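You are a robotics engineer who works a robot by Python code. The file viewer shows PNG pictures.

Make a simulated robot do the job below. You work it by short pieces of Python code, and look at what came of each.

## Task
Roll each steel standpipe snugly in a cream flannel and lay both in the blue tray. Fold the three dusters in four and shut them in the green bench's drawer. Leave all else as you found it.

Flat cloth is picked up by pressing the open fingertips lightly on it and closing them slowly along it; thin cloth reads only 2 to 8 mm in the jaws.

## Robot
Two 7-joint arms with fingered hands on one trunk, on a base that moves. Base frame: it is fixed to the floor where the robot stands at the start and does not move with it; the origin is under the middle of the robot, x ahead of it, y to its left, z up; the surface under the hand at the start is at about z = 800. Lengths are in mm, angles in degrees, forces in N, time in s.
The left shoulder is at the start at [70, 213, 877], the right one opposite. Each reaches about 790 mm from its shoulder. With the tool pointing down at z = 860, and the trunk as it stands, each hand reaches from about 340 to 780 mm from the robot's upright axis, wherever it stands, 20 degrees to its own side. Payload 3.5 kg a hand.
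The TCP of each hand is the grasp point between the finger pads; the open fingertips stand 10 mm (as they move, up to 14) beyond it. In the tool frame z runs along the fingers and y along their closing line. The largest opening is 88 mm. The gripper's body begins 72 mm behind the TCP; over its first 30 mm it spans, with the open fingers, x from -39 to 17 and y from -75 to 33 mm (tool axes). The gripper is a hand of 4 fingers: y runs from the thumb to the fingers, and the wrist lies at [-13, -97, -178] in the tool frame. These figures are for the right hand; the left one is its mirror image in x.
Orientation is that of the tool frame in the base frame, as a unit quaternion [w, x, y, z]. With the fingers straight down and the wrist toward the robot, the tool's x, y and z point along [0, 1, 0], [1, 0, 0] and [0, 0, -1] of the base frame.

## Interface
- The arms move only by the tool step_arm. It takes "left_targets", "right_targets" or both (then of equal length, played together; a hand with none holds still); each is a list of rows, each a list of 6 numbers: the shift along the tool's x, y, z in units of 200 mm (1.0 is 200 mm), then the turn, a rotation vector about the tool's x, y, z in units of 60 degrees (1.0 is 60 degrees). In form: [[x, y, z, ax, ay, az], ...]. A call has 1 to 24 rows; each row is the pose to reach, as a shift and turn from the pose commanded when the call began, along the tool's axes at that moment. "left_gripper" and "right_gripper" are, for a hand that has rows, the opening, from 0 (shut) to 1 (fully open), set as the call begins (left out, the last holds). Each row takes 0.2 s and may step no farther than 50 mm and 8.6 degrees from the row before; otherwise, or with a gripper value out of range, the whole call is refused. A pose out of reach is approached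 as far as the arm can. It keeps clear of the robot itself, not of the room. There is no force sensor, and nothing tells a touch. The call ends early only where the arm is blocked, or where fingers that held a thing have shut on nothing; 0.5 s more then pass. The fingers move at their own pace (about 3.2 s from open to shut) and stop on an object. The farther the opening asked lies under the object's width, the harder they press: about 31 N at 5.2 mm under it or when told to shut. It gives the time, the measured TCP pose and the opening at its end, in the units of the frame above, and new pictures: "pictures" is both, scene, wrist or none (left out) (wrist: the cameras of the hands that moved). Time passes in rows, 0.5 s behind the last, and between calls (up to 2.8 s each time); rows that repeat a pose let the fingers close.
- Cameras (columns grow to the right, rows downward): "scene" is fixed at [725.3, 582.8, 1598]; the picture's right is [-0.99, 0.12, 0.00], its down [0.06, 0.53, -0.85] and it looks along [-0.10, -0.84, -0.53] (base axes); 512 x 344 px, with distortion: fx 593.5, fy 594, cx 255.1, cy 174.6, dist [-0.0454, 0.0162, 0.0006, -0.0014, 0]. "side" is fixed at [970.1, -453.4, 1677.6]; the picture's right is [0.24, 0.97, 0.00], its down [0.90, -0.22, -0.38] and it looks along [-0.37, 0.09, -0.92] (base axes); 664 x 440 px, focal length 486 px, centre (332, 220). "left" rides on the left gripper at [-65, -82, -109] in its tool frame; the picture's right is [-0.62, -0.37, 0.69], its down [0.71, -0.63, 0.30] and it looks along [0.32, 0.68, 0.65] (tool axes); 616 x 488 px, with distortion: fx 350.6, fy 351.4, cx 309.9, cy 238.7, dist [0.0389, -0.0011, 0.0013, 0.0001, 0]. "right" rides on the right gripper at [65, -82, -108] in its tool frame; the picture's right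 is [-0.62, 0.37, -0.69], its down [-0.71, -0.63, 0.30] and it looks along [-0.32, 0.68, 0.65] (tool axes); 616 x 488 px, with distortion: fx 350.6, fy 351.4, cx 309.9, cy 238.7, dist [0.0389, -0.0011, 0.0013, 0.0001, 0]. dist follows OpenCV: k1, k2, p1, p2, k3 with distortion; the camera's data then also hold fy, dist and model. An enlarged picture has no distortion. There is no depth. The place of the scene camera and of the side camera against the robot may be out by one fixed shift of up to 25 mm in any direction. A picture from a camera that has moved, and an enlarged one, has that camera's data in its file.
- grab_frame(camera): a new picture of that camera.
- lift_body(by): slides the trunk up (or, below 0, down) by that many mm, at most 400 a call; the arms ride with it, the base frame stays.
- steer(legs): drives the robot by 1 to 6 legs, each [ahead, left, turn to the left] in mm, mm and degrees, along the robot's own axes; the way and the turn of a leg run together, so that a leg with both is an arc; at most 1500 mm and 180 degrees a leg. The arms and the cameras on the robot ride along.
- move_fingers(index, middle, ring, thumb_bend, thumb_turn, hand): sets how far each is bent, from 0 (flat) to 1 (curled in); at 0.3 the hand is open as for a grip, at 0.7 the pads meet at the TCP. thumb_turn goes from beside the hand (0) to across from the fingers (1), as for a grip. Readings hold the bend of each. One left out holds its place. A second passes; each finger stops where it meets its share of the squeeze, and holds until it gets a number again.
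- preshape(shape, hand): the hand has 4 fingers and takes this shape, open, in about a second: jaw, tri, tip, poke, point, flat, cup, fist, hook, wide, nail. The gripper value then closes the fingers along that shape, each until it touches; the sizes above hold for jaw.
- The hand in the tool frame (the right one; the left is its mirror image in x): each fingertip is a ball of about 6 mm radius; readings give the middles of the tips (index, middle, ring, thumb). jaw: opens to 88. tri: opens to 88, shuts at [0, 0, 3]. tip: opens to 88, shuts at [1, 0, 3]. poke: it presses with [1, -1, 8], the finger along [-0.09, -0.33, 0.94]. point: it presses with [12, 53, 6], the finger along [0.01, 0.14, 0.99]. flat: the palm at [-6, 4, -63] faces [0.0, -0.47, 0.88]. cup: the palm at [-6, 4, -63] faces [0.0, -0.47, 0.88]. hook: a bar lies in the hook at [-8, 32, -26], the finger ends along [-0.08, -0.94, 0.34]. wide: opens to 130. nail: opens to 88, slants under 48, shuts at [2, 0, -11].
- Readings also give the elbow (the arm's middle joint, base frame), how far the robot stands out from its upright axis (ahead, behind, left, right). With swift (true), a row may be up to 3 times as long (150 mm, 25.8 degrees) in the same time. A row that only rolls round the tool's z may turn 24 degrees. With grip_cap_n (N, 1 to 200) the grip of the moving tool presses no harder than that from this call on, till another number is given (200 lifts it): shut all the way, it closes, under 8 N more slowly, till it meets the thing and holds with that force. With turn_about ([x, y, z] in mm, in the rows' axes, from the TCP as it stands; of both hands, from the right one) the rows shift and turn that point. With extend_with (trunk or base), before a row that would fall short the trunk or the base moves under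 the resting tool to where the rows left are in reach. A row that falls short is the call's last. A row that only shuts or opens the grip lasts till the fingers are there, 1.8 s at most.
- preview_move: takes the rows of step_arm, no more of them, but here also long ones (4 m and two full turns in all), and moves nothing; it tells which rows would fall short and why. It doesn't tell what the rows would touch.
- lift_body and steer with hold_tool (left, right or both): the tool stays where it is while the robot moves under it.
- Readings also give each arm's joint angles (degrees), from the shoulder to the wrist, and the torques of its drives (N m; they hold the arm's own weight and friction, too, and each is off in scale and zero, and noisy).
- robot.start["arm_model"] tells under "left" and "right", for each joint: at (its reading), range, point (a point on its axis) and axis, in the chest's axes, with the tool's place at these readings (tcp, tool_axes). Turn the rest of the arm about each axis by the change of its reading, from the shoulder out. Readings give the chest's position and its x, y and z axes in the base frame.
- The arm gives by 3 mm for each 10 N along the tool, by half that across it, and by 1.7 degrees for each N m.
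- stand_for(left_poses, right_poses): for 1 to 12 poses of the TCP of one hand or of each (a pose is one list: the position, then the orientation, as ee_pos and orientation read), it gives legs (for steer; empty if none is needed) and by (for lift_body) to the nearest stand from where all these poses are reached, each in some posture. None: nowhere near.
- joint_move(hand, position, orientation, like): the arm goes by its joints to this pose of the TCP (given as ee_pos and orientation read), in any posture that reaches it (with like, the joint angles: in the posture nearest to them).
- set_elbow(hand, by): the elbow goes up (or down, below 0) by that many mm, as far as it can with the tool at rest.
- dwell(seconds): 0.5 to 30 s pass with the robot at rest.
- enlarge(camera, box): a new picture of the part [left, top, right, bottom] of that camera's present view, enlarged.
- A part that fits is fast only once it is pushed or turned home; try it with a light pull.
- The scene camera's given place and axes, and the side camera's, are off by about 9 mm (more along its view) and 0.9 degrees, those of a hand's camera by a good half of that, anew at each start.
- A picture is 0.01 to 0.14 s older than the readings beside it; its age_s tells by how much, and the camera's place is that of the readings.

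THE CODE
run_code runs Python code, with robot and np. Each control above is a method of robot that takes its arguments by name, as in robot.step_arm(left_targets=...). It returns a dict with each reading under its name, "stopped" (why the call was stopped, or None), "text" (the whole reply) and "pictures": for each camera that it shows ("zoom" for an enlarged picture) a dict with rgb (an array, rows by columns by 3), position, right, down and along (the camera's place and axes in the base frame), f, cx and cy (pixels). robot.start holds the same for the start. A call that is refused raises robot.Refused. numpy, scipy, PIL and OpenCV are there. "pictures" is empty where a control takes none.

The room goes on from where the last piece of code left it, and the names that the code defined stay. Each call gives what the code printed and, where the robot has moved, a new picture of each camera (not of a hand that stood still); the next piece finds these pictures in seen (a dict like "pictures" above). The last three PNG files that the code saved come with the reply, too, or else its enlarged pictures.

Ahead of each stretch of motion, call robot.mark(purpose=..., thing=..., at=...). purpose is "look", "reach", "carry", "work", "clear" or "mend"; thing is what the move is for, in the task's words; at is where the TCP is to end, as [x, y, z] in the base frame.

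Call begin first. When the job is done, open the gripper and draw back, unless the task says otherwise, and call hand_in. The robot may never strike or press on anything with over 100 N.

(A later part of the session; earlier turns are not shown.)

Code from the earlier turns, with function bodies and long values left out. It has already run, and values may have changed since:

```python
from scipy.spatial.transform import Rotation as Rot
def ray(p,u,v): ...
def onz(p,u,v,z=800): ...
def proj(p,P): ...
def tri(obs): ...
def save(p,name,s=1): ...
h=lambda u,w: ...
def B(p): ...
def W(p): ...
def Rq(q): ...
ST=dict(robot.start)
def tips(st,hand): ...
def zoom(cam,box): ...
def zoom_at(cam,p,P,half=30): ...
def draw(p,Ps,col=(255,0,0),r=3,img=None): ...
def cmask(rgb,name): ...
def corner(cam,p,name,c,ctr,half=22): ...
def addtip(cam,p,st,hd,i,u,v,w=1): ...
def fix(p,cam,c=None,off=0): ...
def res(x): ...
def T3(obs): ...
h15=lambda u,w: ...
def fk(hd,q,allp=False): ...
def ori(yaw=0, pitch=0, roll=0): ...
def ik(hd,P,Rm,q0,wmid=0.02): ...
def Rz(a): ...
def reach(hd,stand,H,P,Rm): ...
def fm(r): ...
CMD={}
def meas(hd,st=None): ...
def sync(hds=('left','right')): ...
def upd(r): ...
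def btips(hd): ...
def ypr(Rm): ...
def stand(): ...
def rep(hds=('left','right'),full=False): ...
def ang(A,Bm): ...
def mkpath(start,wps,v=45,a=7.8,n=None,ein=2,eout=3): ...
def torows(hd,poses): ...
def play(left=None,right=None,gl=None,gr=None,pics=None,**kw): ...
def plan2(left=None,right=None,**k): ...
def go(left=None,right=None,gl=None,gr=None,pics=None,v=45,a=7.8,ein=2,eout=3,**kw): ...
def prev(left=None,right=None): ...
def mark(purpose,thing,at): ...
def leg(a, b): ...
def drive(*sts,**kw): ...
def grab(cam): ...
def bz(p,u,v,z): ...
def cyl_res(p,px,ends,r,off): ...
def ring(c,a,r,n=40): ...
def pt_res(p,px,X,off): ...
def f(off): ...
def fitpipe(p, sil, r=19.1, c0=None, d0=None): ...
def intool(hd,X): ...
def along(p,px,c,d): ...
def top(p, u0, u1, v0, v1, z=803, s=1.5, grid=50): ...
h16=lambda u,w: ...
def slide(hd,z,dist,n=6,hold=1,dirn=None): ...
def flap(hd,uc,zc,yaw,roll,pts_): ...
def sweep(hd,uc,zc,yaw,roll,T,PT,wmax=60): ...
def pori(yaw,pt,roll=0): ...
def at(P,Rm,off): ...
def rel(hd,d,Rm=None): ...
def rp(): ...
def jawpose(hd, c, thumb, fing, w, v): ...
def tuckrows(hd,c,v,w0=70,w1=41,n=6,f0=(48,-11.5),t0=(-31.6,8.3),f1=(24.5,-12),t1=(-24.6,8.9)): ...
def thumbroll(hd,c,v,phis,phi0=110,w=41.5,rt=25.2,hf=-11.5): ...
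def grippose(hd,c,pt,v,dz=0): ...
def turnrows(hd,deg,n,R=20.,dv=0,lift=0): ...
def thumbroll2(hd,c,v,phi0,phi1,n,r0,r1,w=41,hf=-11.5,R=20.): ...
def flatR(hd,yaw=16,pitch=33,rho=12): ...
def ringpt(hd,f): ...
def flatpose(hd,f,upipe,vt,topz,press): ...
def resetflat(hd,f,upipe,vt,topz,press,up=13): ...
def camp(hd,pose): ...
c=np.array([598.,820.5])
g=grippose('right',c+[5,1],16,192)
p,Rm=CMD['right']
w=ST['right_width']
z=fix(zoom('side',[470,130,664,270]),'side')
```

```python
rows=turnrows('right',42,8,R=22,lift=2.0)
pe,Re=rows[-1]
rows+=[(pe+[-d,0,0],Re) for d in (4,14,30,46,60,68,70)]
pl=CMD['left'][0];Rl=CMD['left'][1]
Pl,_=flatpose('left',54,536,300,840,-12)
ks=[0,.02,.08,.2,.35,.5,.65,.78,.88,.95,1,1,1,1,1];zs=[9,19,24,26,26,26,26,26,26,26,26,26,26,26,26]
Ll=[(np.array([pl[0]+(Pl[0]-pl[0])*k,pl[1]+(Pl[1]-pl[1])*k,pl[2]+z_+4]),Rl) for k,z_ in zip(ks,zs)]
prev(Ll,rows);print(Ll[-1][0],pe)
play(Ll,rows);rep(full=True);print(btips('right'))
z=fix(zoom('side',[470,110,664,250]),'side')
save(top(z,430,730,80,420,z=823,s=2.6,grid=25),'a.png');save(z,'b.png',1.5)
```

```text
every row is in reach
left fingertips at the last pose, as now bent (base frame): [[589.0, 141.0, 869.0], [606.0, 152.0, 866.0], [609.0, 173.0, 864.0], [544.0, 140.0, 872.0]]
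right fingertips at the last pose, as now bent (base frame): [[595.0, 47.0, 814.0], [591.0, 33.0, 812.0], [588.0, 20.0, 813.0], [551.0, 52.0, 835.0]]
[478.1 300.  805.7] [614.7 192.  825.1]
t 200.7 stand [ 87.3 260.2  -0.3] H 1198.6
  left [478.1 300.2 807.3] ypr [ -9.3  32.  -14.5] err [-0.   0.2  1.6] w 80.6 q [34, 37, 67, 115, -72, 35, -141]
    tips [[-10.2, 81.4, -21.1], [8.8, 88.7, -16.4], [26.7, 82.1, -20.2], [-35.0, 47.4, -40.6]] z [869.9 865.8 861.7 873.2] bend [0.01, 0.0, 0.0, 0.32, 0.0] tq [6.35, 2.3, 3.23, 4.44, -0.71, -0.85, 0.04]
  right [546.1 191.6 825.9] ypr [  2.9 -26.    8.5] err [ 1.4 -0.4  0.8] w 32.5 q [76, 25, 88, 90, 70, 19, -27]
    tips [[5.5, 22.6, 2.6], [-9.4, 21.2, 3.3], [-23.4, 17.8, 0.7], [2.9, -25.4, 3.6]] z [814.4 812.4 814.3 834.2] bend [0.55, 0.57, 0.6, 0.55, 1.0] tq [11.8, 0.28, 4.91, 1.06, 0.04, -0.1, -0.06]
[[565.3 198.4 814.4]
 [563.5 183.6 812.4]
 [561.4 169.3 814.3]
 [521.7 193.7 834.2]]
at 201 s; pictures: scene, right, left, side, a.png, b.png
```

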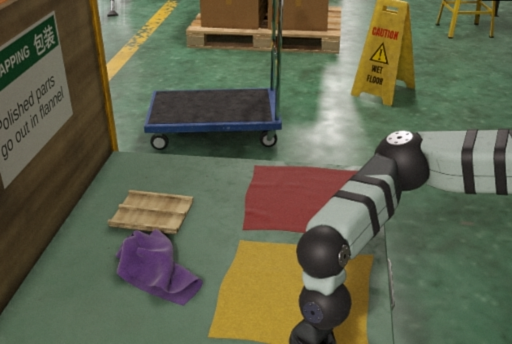

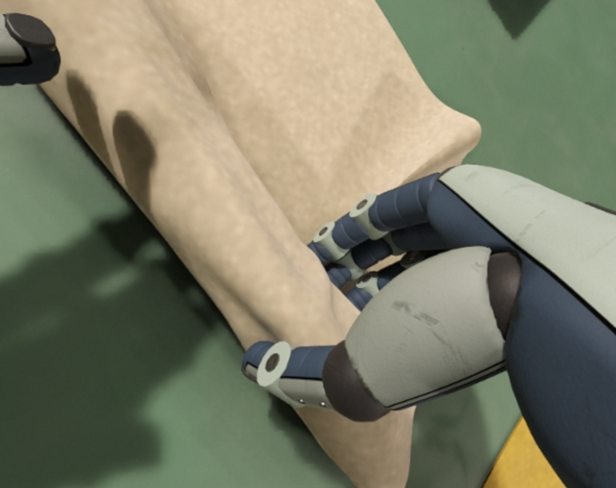

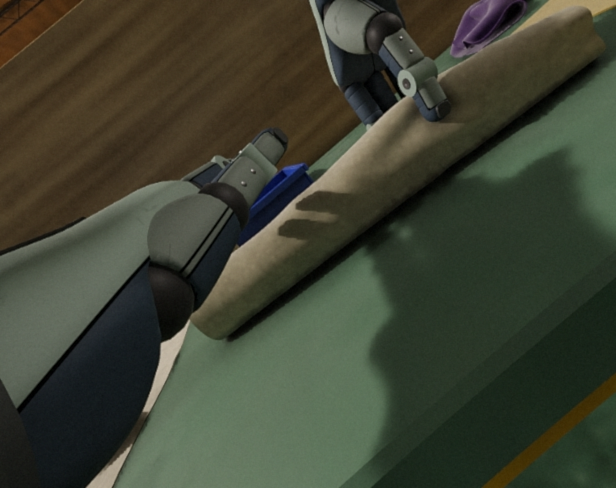

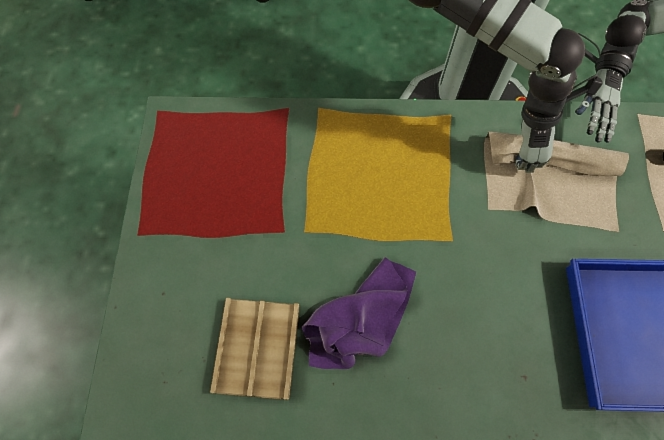

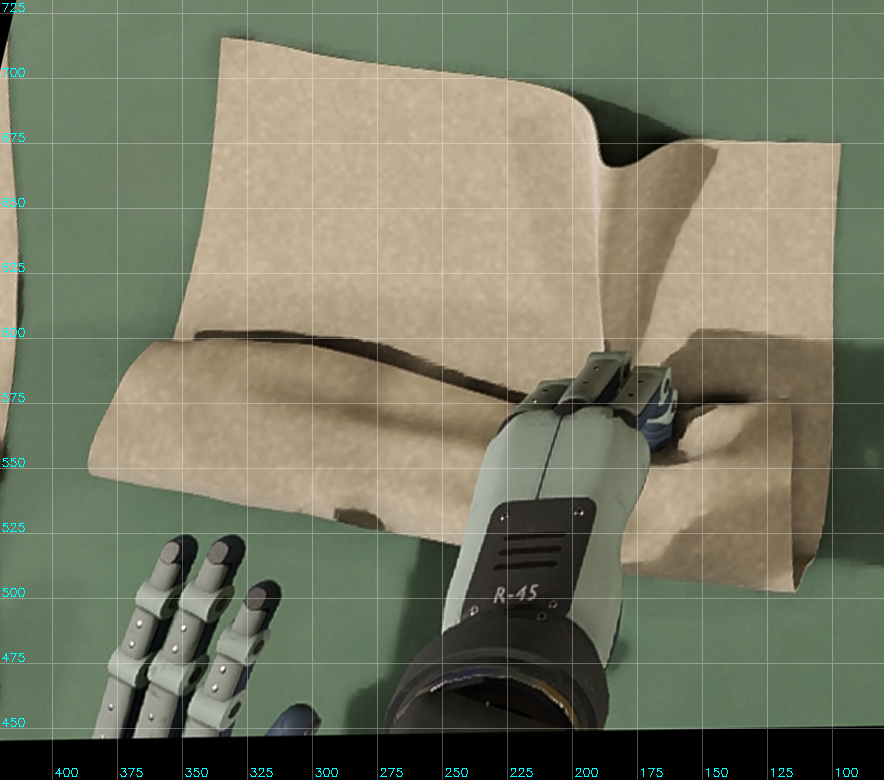

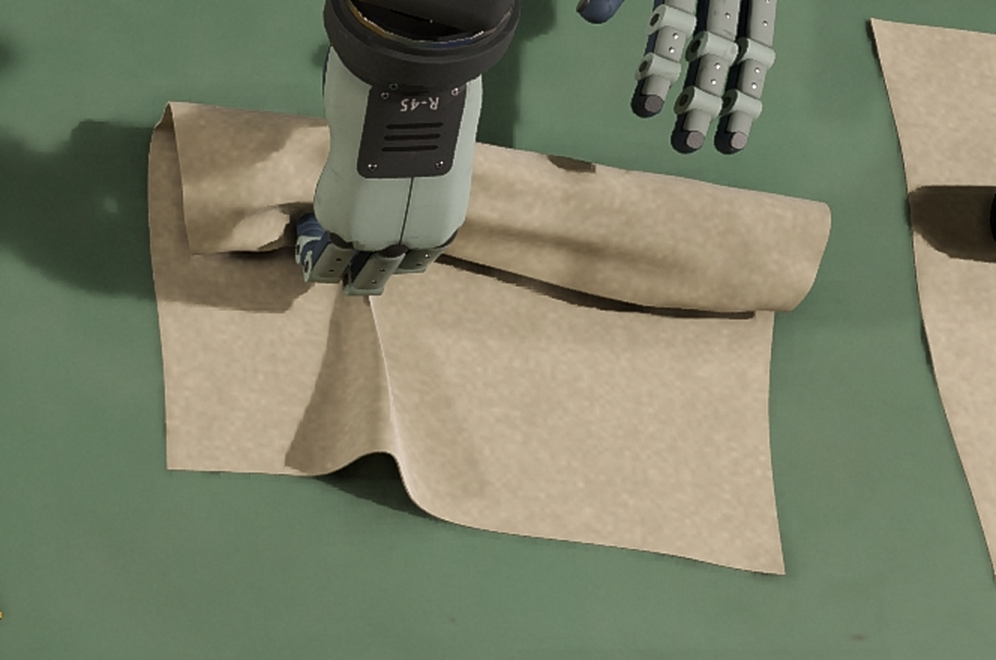

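```python
def frR(hd,yaw0,pitch=21,rho=8,vee=17):
    sg=1 if hd=='right' else -1
    return Rz(yaw0)@flatR(hd,vee,pitch,rho)
def rollpose(hd,cuv,yaw0,s,zc,press,Rm,Rr=21.0):
    # ring finger tangent to the roll (axis through cuv=(u,v), heading yaw0); s: contact distance behind the tip
    sg=1 if hd=='right' else -1
    T=np.array([-27.3*sg,82.1,-20.2]);M=np.array([-21*sg,14.8,-70.3]);t=Rm@(T-M);t/=np.linalg.norm(t)
    ax=Rz(yaw0)@np.array([0,1.,0]);n=np.cross(t,ax);n/=np.linalg.norm(n)
    rf=6.3+1.7*min(1,s/80)
    tip=np.array([cuv[0],cuv[1],zc])+n*(Rr+rf)+t*s-[0,0,press]
    return tip-Rm@T,Rm
def stroke(hd,cuv,yaw0,s0,dist,zc,press,Rm,ks=(0,.5,1),rise=1.5):
    d=Rz(yaw0)@np.array([1.,0,0])
    return [rollpose(hd,np.array(cuv)+d[:2]*dist*k,yaw0,s0+dist*k,zc+rise*k,press,Rm) for k in ks]
for hd,c_ in(('left',(560,318)),('right',(535,163))):
    Rm=frR(hd,-7);S=stroke(hd,c_,-9,6,80,819,2.5,Rm)
    print(hd,ypr(Rm))
    for g in S:
        tp=g[0]+np.array([[9.9,80.8,-21.0],[-9.6,89.2,-16.4],[-27.3,82.1,-20.2],[34,47.5,-40]])*[1 if hd=='right' else -1,1,1]@Rm.T
        print(g[0],'cam',camp(hd,g),'tips',tp.round(0).tolist(),reach(hd,stand(),1199,*g)[0].round(0))
print(camp('right',CMD['right']))
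```

```text
left [-20.   20.7  -8.5]
[496.  310.9 797.2] cam [368.7 305.8 877. ] tips [[557.0, 281.0, 847.0], [574.0, 295.0, 843.0], [573.0, 315.0, 841.0], [513.0, 275.0, 856.0]] [  65.   37.   46.  116.  -48.   50. -109.]
[571.6 290.9 787.6] cam [444.3 285.8 867.5] tips [[633.0, 261.0, 837.0], [649.0, 275.0, 833.0], [649.0, 295.0, 832.0], [589.0, 255.0, 846.0]] [ 77.  26.  42. 102. -27.  47. -78.]
[647.2 271.  777.9] cam [519.9 265.9 857.8] tips [[709.0, 242.0, 827.0], [725.0, 255.0, 823.0], [724.0, 275.0, 822.0], [665.0, 235.0, 836.0]] [ 73.  22.  54.  83. -13.  35. -71.]
right [ 6.  20.7  8.5]
[474.6 184.8 797.1] cam [352.4 220.6 877. ] tips [[541.0, 199.0, 847.0], [554.0, 181.0, 843.0], [549.0, 162.0, 841.0], [500.0, 215.0, 856.0]] [ 92.  -2.  20. 122.  18.  86.   5.]
[552.5 183.1 787.6] cam [430.3 218.9 867.4] tips [[619.0, 197.0, 837.0], [632.0, 179.0, 833.0], [626.0, 161.0, 832.0], [578.0, 214.0, 846.0]] [ 86.  17.  23. 108. -35.  66. -60.]
[630.4 181.4 777.9] cam [508.1 217.2 857.8] tips [[697.0, 195.0, 827.0], [709.0, 178.0, 823.0], [704.0, 159.0, 822.0], [656.0, 212.0, 836.0]] [ 86.  16.  29.  93. -14.  52. -43.]
[519.5 239.7 965.5]
at 201 s; pictures: none, as the robot has not moved
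```

```python
def stroke(pose,yaw0,dist,hd,ks=(.08,.5,1),rise=2.5):
    p,Rm=pose;sg=1 if hd=='right' else -1
    t=Rm@np.array([-6.3*sg,67.3,50.1]);d=Rz(yaw0)@np.array([1.,0,0]);al=np.arctan2(-t[2],t@d)
    return [(p+dist*k*(d*(1+np.cos(al))-np.array([0,0,np.sin(al)]))+[0,0,rise*k],Rm) for k in ks]
RL=frR('left',-5);RR=frR('right',-7)
gL=rollpose('left',(557,312),-9,7,816.5,3,RL);print(gL[0])
mark('reach','roll the standpipe in the cream flannel',gL[0])
go([(gL[0]+[-2,0,14],RL),(gL[0]+[0,0,5],RL),gL],None,v=14)
rep(['left'],True)
```

```text
[494.1 302.1 793.9]
t 203.3 stand [ 87.3 260.2  -0.3] H 1198.6
  left [494.1 302.6 795.4] ypr [-17.9  20.7  -8.9] err [0.  0.5 1.5] w 80.6 q [47, 42, 67, 117, -45, 48, -123]
    tips [[-10.2, 81.4, -21.1], [8.8, 88.7, -16.4], [26.7, 82.1, -20.2], [-33.9, 48.1, -39.6]] z [845.2 840.7 839.3 853.9] bend [0.01, 0.0, 0.0, 0.33, 0.0] tq [7.59, 2.01, 4.43, 4.06, -1.04, -0.66, 0.0]
at 203 s; pictures: scene, left, side
```

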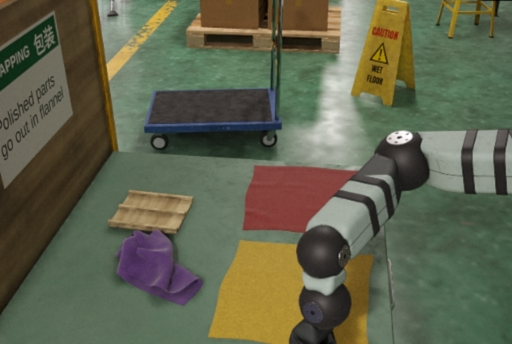

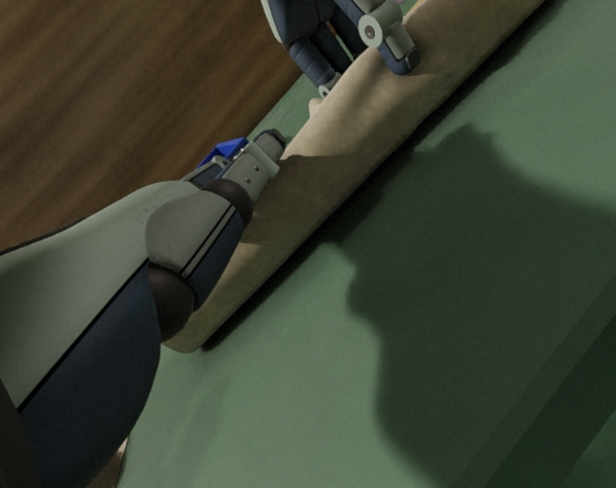

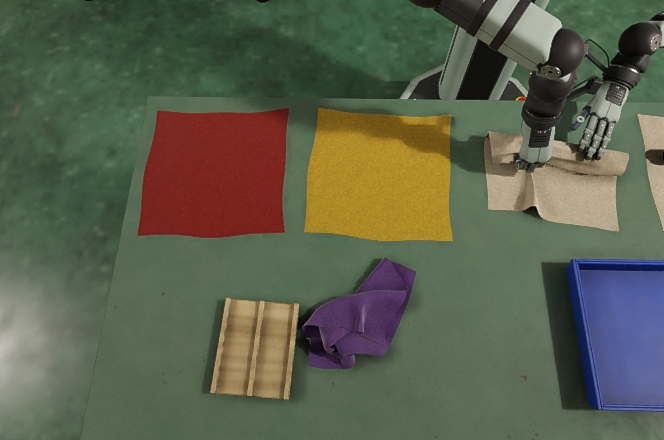

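```python
go([rel('left',[0,0,-3.5])],None,v=4,ein=1,eout=1)
rep(['left'],True)
z=fix(zoom('side',[470,110,664,250]),'side')
save(top(z,430,730,80,420,z=823,s=2.6,grid=25),'a.png')
```

```text
t 204.2 stand [ 87.3 260.2  -0.3] H 1198.6
  left [494.8 302.  792.9] ypr [-17.9  21.   -8.9] err [ 0.7 -0.1  2.5] w 80.6 q [46, 41, 67, 116, -45, 47, -123]
    tips [[-10.2, 81.4, -21.1], [8.8, 88.7, -16.4], [27.7, 83.5, -21.9], [-33.9, 48.1, -39.6]] z [843.  838.5 839.  851.6] bend [0.0, 0.0, 0.0, 0.7, 0.0] tq [6.85, 2.21, 3.64, 3.69, -0.76, -0.3, 0.02]
at 204 s; pictures: scene, side, a.png
```

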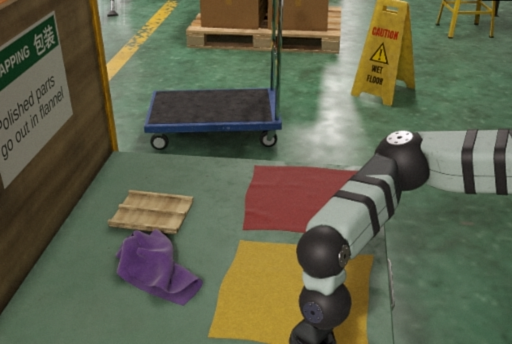

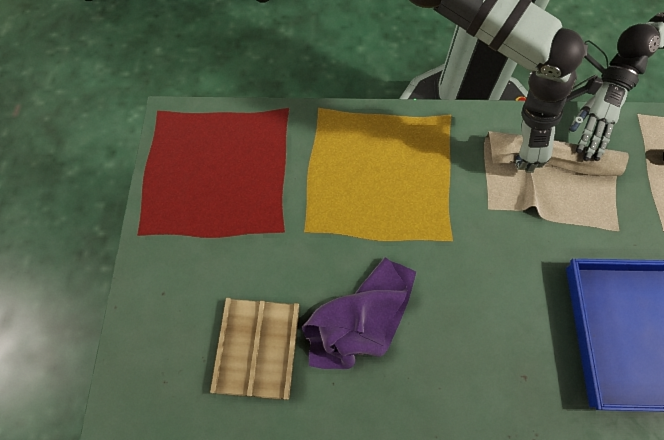

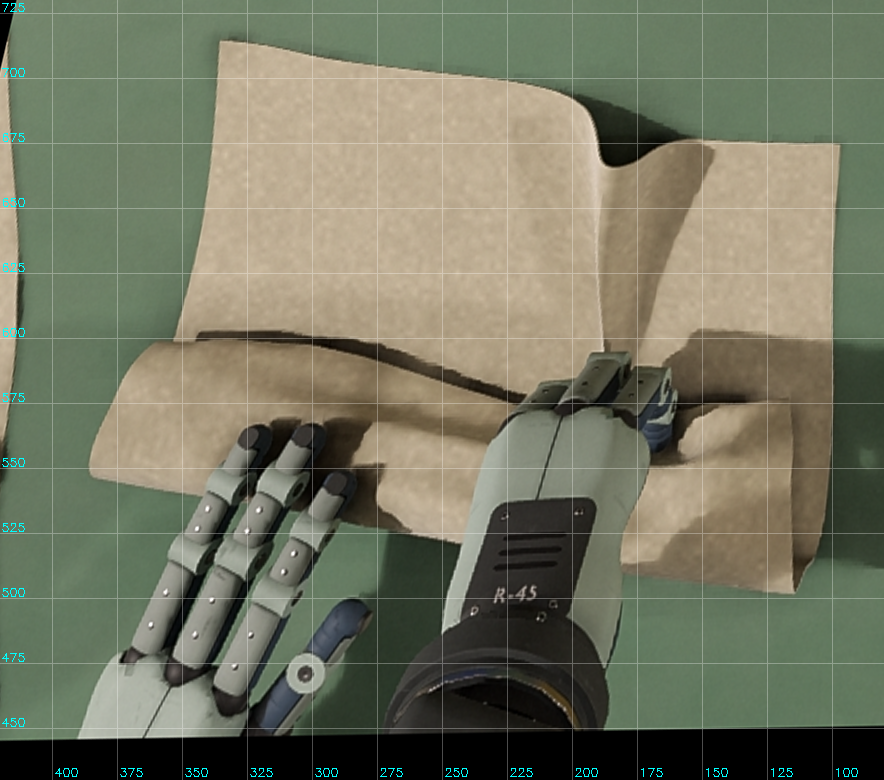

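```python
gR=rollpose('right',(533,165),-9,8,817.5,4,RR);print(gR[0])
p,Rm=CMD['right']
mark('reach','roll the standpipe in the cream flannel',gR[0])
mid=Rot.from_matrix([Rm,RR]);from scipy.spatial.transform import Slerp
Rh=Slerp([0,1],mid)(.45).as_matrix()
rows=[(p+[0,0,dz],Rm) for dz in(0.5,2,5,11)]+plan2(None,[(p+[0,0,11],Rm)],v=45,a=7.8,ein=0,eout=0).get('right',[])[:0]
play(None,rows,gr=56)
go(None,[(p+[-6,-4,40],Slerp([0,1],mid)(.15).as_matrix()),(p+[-25,-8,62],Rh)],v=30,ein=1)
upd(robot.preshape(shape='flat',hand='right'))
go(None,[(gR[0]+[0,0,26],RR),(gR[0]+[0,0,7],RR),gR],v=22)
rep(full=True)
z=fix(zoom('side',[470,110,664,250]),'side')
save(top(z,430,730,80,420,z=823,s=2.6,grid=25),'a.png');save(z,'b.png',1.5)
```

```text
[474.6 187.1 793.6]
t 211.0 stand [ 87.3 260.2  -0.3] H 1198.9
  left [494.8 302.3 793.8] ypr [-18.   21.2  -8.8] err [0.7 0.2 3.4] w 0.0 q [46, 41, 67, 116, -45, 47, -123]
    tips [[-9.8, 81.3, -20.0], [8.8, 88.7, -16.4], [27.5, 83.4, -21.8], [-33.9, 48.1, -39.6]] z [843.  839.8 840.2 852.5] bend [0.0, 0.0, 0.0, 0.7, 0.0] tq [6.15, 2.47, 2.59, 3.3, -0.28, -0.01, 0.07]
  right [476.2 187.2 795.5] ypr [ 5.6 21.2  8.8] err [1.6 0.2 1.9] w 0.0 q [92, -4, 15, 122, -1, 87, -9]
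    tips [[10.3, 80.9, -20.9], [-9.4, 89.9, -16.7], [-27.5, 83.1, -22.6], [34.5, 48.2, -39.9]] z [845.5 842.1 842.5 854.6] bend [0.0, 0.0, 0.0, 0.7, 0.0] tq [8.46, -0.02, 1.5, 1.72, -0.16, 0.07, 0.05]
at 212 s; pictures: scene, right, left, side, a.png, b.png
```

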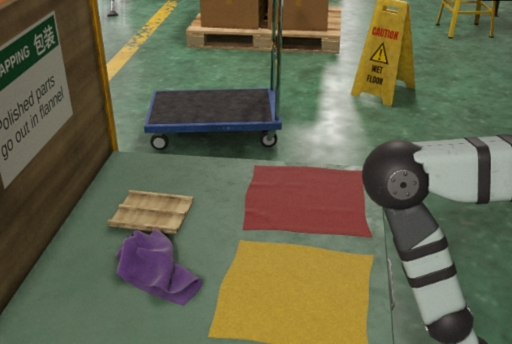

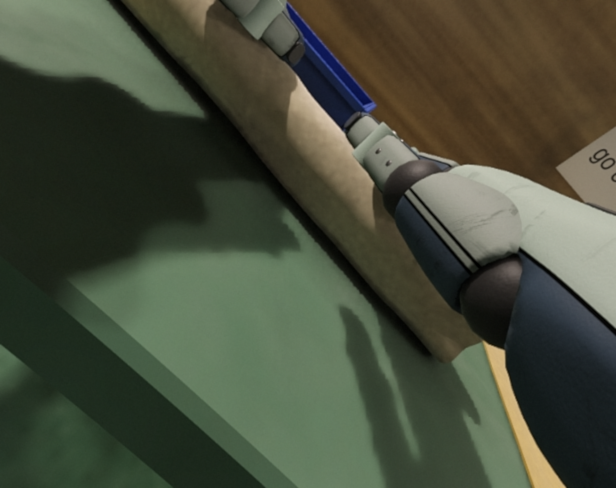

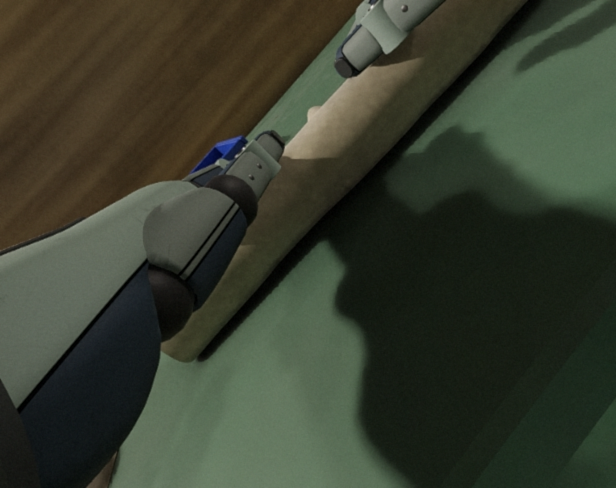

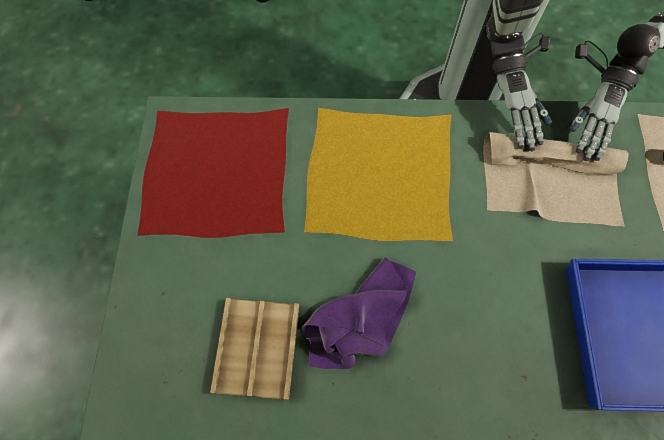

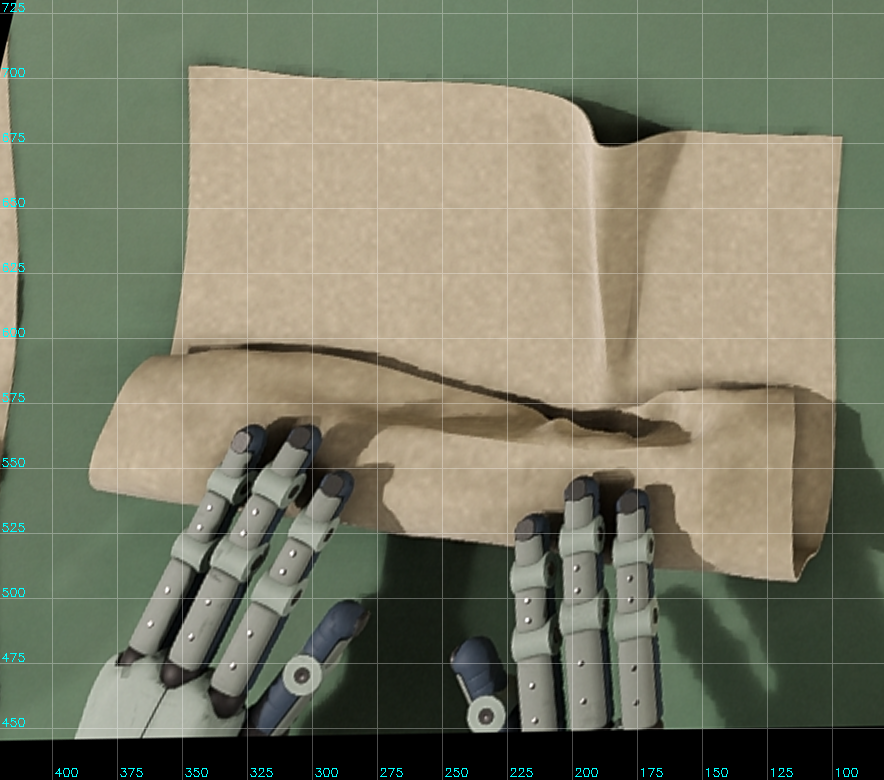

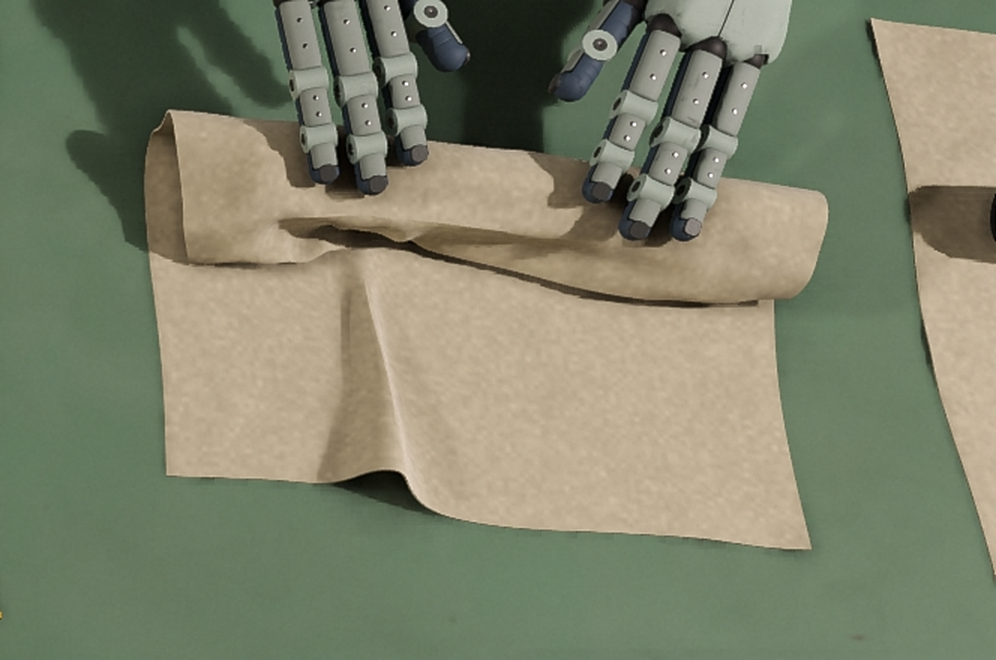

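```python
Lw=stroke(CMD['left'],-6,74,'left',rise=3.0);Rw=stroke((CMD['right'][0]+[0,0,-1.2],CMD['right'][1]),-6,80,'right',rise=3.5)
print(Lw[-1][0],Rw[-1][0]);prev(Lw,Rw)
mark('work','roll the standpipe in the cream flannel',Rw[-1][0])
go(Lw,Rw,v=14)
rep(full=True)
z=fix(zoom('side',[470,120,664,260]),'side')
save(top(z,470,770,80,420,z=823,s=2.6,grid=25),'a.png');save(z,'b.png',1.5)
```

```text
[638.2 286.9 772.4] [630.4 170.7 773.1]
every row is in reach
left fingertips at the last pose, as now bent (base frame): [[744.0, 72.0, 823.0], [762.0, 82.0, 818.0], [765.0, 102.0, 817.0], [700.0, 76.0, 832.0]]
right fingertips at the last pose, as now bent (base frame): [[721.0, 0.0, 823.0], [729.0, -19.0, 819.0], [720.0, -37.0, 819.0], [686.0, 26.0, 833.0]]
t 215.0 stand [ 87.3 260.2  -0.3] H 1198.4
  left [639.9 285.4 782.4] ypr [-17.6  21.   -9.5] err [ 1.7 -1.5 10. ] w 0.0 q [56, 32, 80, 88, -9, 34, -94]
    tips [[-9.8, 81.3, -20.0], [8.8, 88.7, -16.4], [27.7, 82.5, -20.4], [-33.7, 47.2, -39.4]] z [831.4 827.9 826.4 840.8] bend [0.0, 0.0, 0.0, 0.32, 0.0] tq [5.59, 3.43, 0.08, -0.32, 1.4, 0.82, -0.34]
  right [633.6 170.4 784.2] ypr [ 5.8 20.5  9.2] err [ 3.2 -0.3 11.1] w 80.6 q [96, -6, 6, 94, -7, 55, -4]
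    tips [[9.4, 80.3, -21.0], [-9.0, 88.5, -17.1], [-27.2, 81.5, -20.1], [33.9, 46.8, -38.6]] z [833.2 829.7 827.3 841.3] bend [0.01, 0.0, 0.0, 0.7, 0.01] tq [4.37, -0.6, -0.12, 2.81, 0.97, -2.2, -0.4]
at 215 s; pictures: scene, right, left, side, a.png, b.png
```

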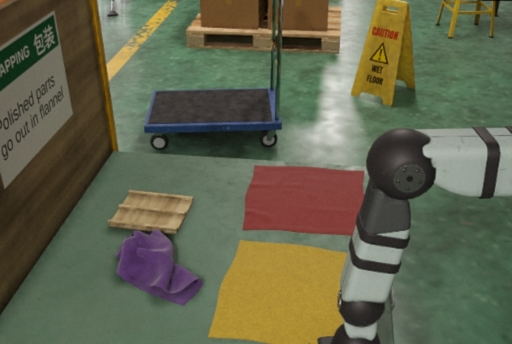

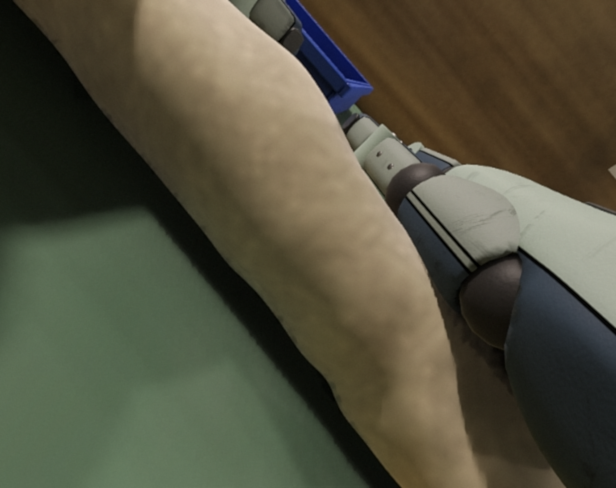

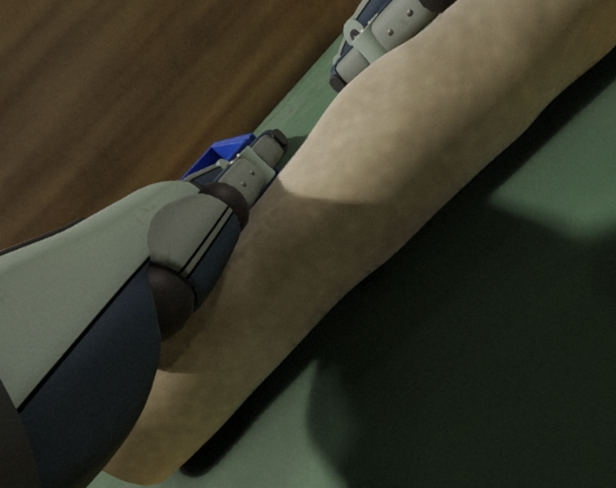

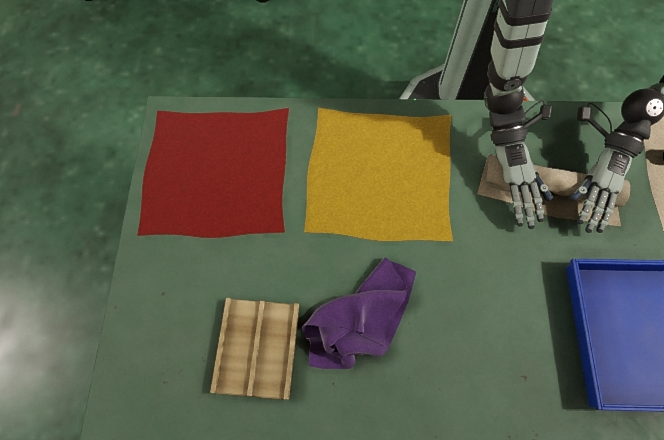

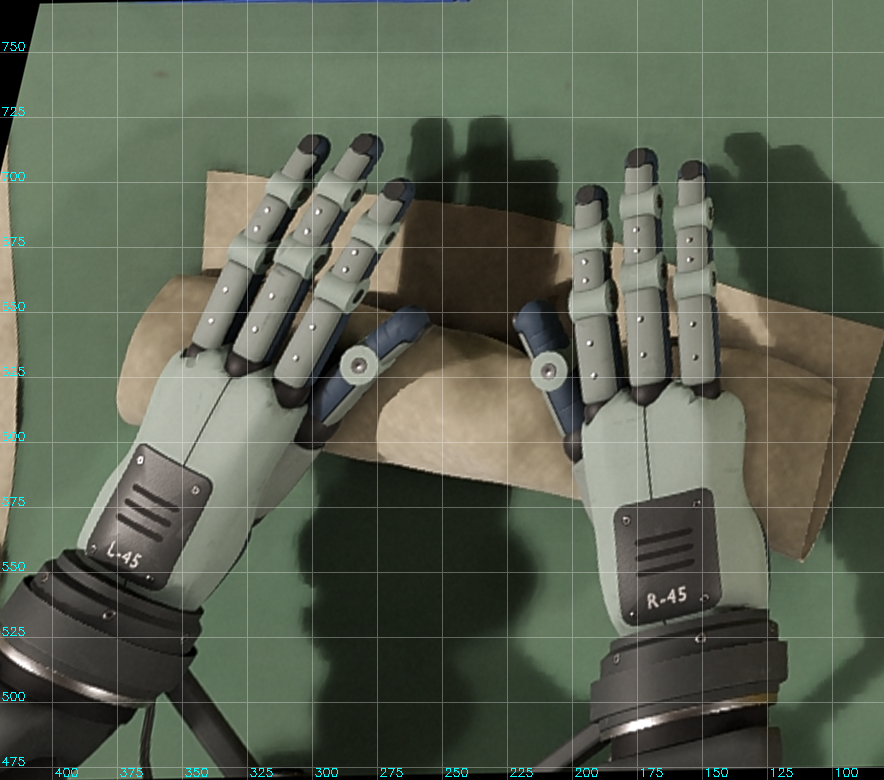

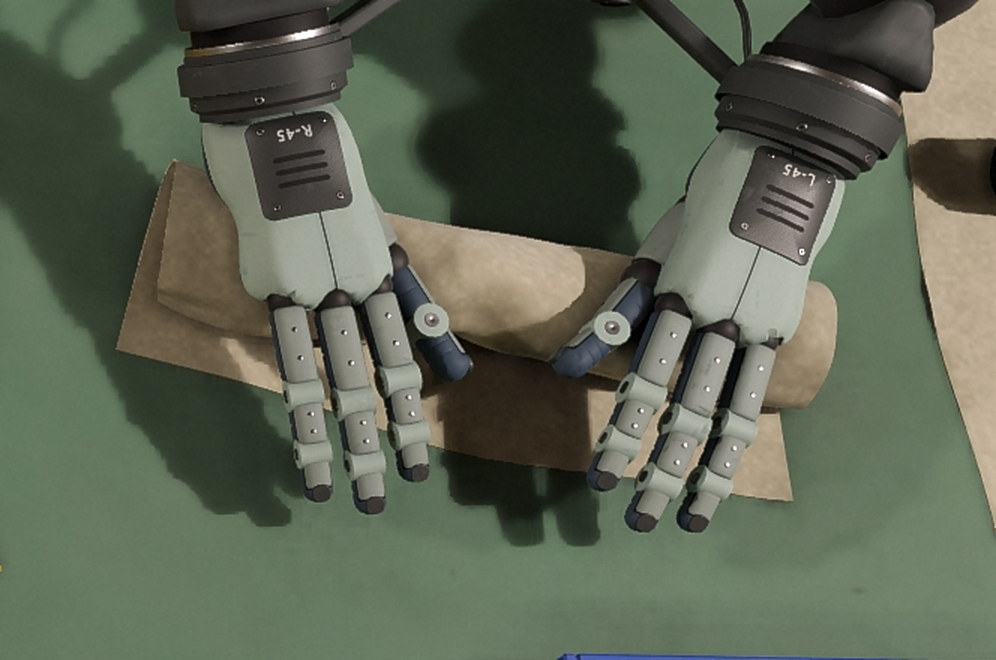

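```python
RL=frR('left',-6,pitch=26,rho=9);RR=frR('right',-9,pitch=26,rho=9)
def resetto(hd,g,up=12):
    P,Rm=g;p,R1=meas(hd);top_=max(p[2],P[2])+up
    return [(p+[0,0,up*.8],R1),(np.array([p[0]+(P[0]-p[0])*.3,p[1]+(P[1]-p[1])*.3,top_+3]),Rm),(np.array([P[0]+(p[0]-P[0])*.1,P[1],P[2]+up+4]),Rm),(P+[0,0,6],Rm),(P,Rm)]
gR=rollpose('right',(589,152),-11,8,819.5,4,RR);gL=rollpose('left',(621,300),-11,8,817.5,4.5,RL)
print(gR[0],gL[0])
mark('reach','roll the standpipe in the cream flannel',gR[0])
go([rel('left',[0,0,5])],resetto('right',gR),v=28)
rep(full=True)
z=fix(zoom('side',[470,120,664,260]),'side')
save(top(z,470,770,60,400,z=823,s=2.6,grid=25),'a.png');save(z,'b.png',1.5)
```

```text
[533.2 178.1 791.7] [560.1 288.6 789.2]
t 217.4 stand [ 87.3 260.2  -0.3] H 1198.2
  left [639.4 285.7 782.8] ypr [-17.7  20.8  -9.1] err [ 1.2 -1.2  5.4] w 0.0 q [56, 32, 80, 89, -9, 35, -94]
    tips [[-9.8, 81.3, -20.0], [8.8, 88.7, -16.4], [27.7, 82.5, -20.4], [-36.8, 47.2, -40.1]] z [831.5 828.1 826.8 842. ] bend [0.0, 0.0, 0.0, 0.23, 0.0] tq [9.46, 3.41, 3.08, 0.66, 0.31, 0.74, -0.11]
  right [533.7 178.  793.4] ypr [ 3.4 26.  10. ] err [ 0.6 -0.   1.7] w 80.6 q [94, -6, 10, 113, -4, 83, -5]
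    tips [[9.4, 80.3, -21.0], [-9.3, 88.9, -16.7], [-26.2, 83.3, -20.5], [33.9, 47.0, -39.4]] z [848.7 845.8 844.  854.2] bend [0.01, 0.0, 0.0, 0.7, 0.0] tq [9.56, 0.3, 0.86, 0.65, -0.14, 0.13, 0.06]
at 218 s; pictures: scene, right, side, a.png, b.png
```

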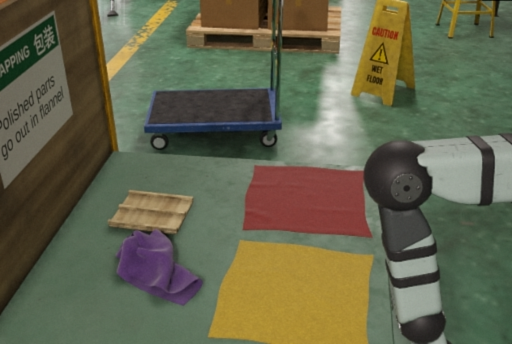

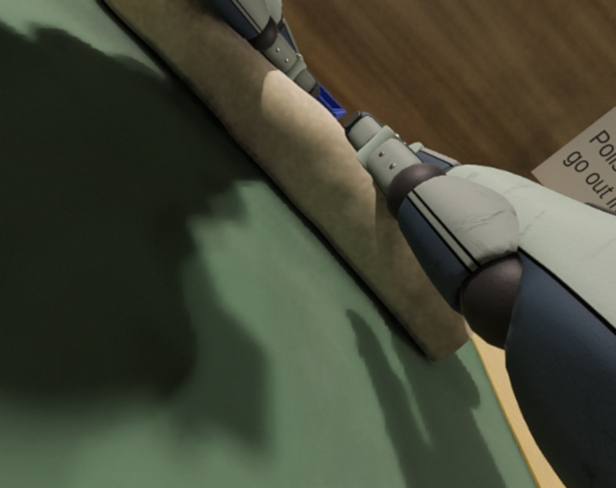

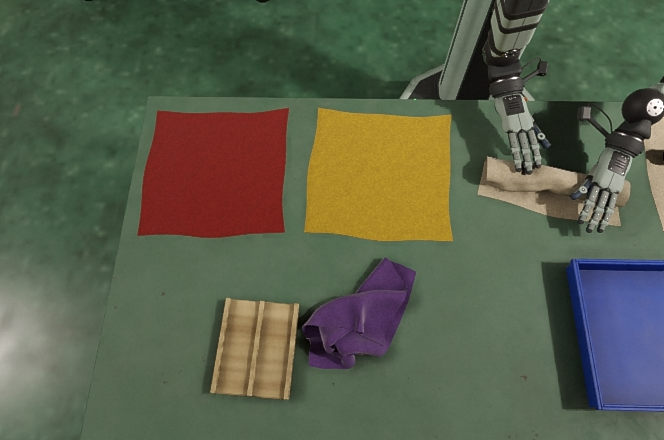

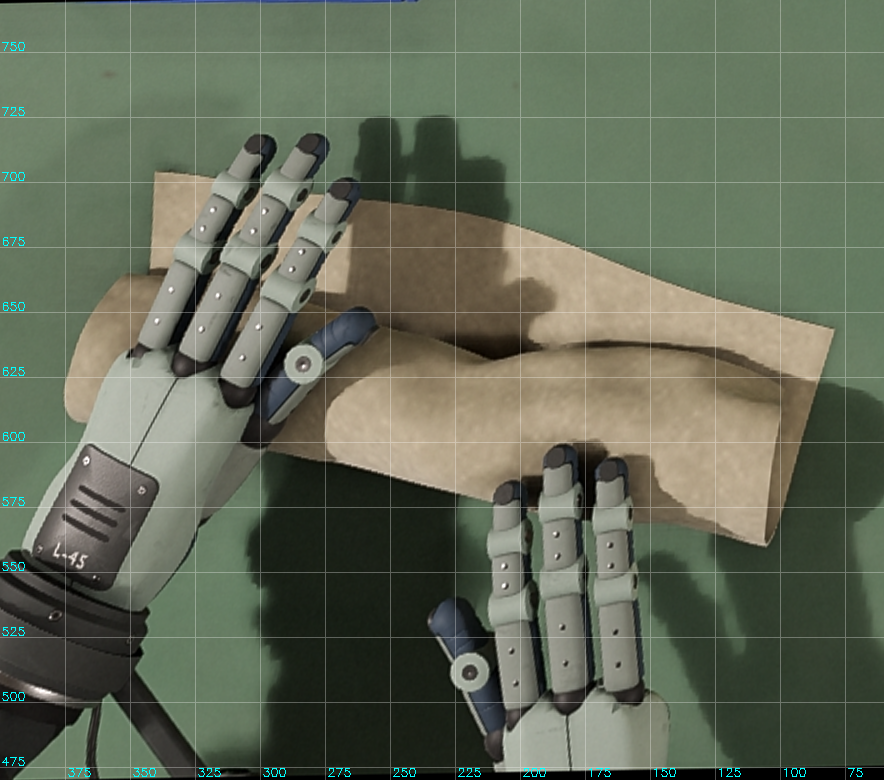

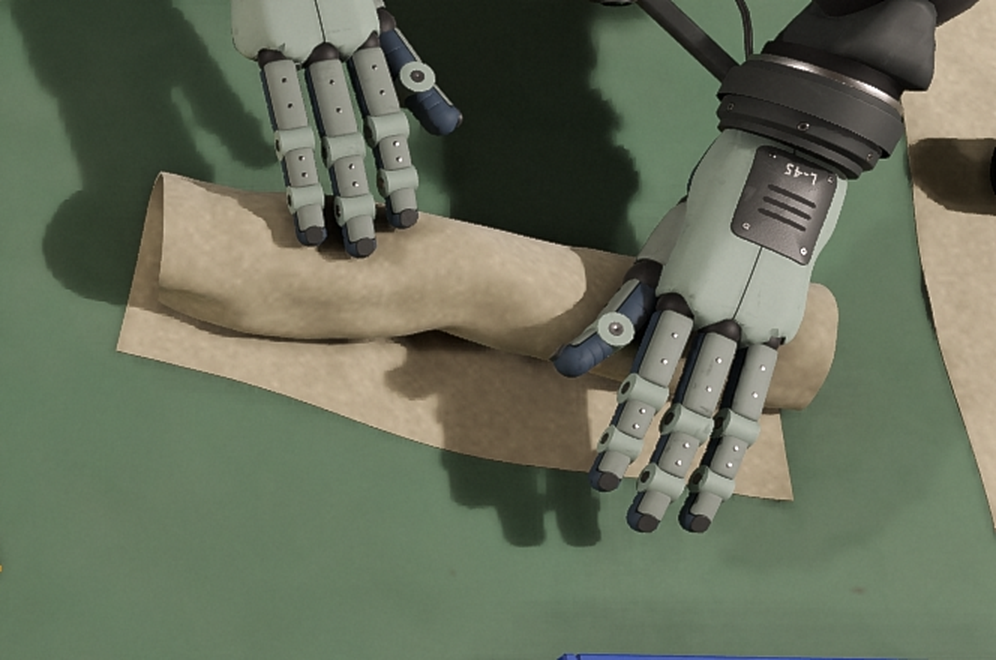

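```python
gL=rollpose('left',(622,300),-11,7,817.5,5,RL)
go(resetto('left',gL),[rel('right',[0,0,-1.5])],v=28)
rep(full=True)
eL=(meas('left')[0]-CMD['left'][0])[2]
Lw=stroke((CMD['left'][0]+[0,0,min(0,eL-3)],RL),-8,62,'left',rise=3.5);Rw=stroke(CMD['right'],-8,72,'right',rise=4.5)
prev(Lw,Rw)
mark('work','roll the standpipe in the cream flannel',Rw[-1][0])
go(Lw,Rw,v=16)
rep(full=True)
z=fix(zoom('side',[470,140,664,280]),'side')
save(top(z,520,820,60,400,z=823,s=2.6,grid=25),'a.png');save(z,'b.png',1.5)
```

```text
t 219.4 stand [ 87.3 260.2  -0.3] H 1199.6
  left [560.1 289.2 790.3] ypr [-18.2  25.6 -10.4] err [-0.   0.2  1.4] w 0.0 q [49, 38, 73, 104, -34, 39, -112]
    tips [[-9.8, 81.3, -20.0], [8.8, 88.7, -16.4], [27.7, 82.5, -20.4], [-35.5, 47.3, -39.7]] z [844.8 841.8 839.6 851.7] bend [0.0, 0.0, 0.0, 0.32, 0.0] tq [9.52, 1.57, 5.41, 3.42, -1.07, -0.45, 0.09]
  right [534.3 178.5 792.7] ypr [ 3.5 26.3  9.8] err [1.2 0.5 2.5] w 80.6 q [93, -7, 10, 113, -3, 84, -5]
    tips [[9.4, 80.3, -21.0], [-9.3, 88.9, -16.7], [-27.8, 82.6, -21.8], [33.9, 47.0, -39.4]] z [848.3 845.5 844.4 853.5] bend [0.01, 0.0, 0.0, 0.7, 0.0] tq [8.6, -0.1, 0.87, 1.61, -0.17, -0.48, 0.13]
every row is in reach
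left fingertips at the last pose, as now bent (base frame): [[779.0, 49.0, 833.0], [797.0, 58.0, 830.0], [802.0, 78.0, 829.0], [733.0, 54.0, 841.0]]
right fingertips at the last pose, as now bent (base frame): [[755.0, -26.0, 836.0], [763.0, -46.0, 833.0], [753.0, -64.0, 832.0], [721.0, 1.0, 843.0]]
t 222.3 stand [ 87.3 260.2  -0.3] H 1199.1
  left [682.4 271.7 782.8] ypr [-18.   26.  -10.6] err [ 0.7 -0.2  4.3] w 0.0 q [56, 26, 80, 76, -14, 26, -94]
    tips [[-9.8, 81.3, -20.0], [8.8, 88.7, -16.4], [28.2, 81.3, -20.0], [-33.7, 47.9, -40.2]] z [837.7 834.7 831.4 844.9] bend [0.0, 0.0, 0.01, 0.7, 0.0] tq [10.65, 1.6, 3.74, 1.37, 0.09, -0.03, -0.11]
  right [675.7 158.5 786.5] ypr [ 2.9 26.1 10.5] err [1.4 0.3 6.2] w 80.6 q [93, -6, 3, 86, -8, 56, -1]
    tips [[9.4, 80.3, -21.0], [-8.9, 90.7, -17.7], [-27.1, 82.0, -19.6], [33.9, 47.0, -39.4]] z [841.9 840.5 835.4 847.5] bend [0.01, 0.0, 0.0, 0.7, 0.0] tq [8.11, 0.56, 0.01, 0.9, 0.57, -1.36, -0.31]
at 223 s; pictures: scene, right, left, side, a.png, b.png
```

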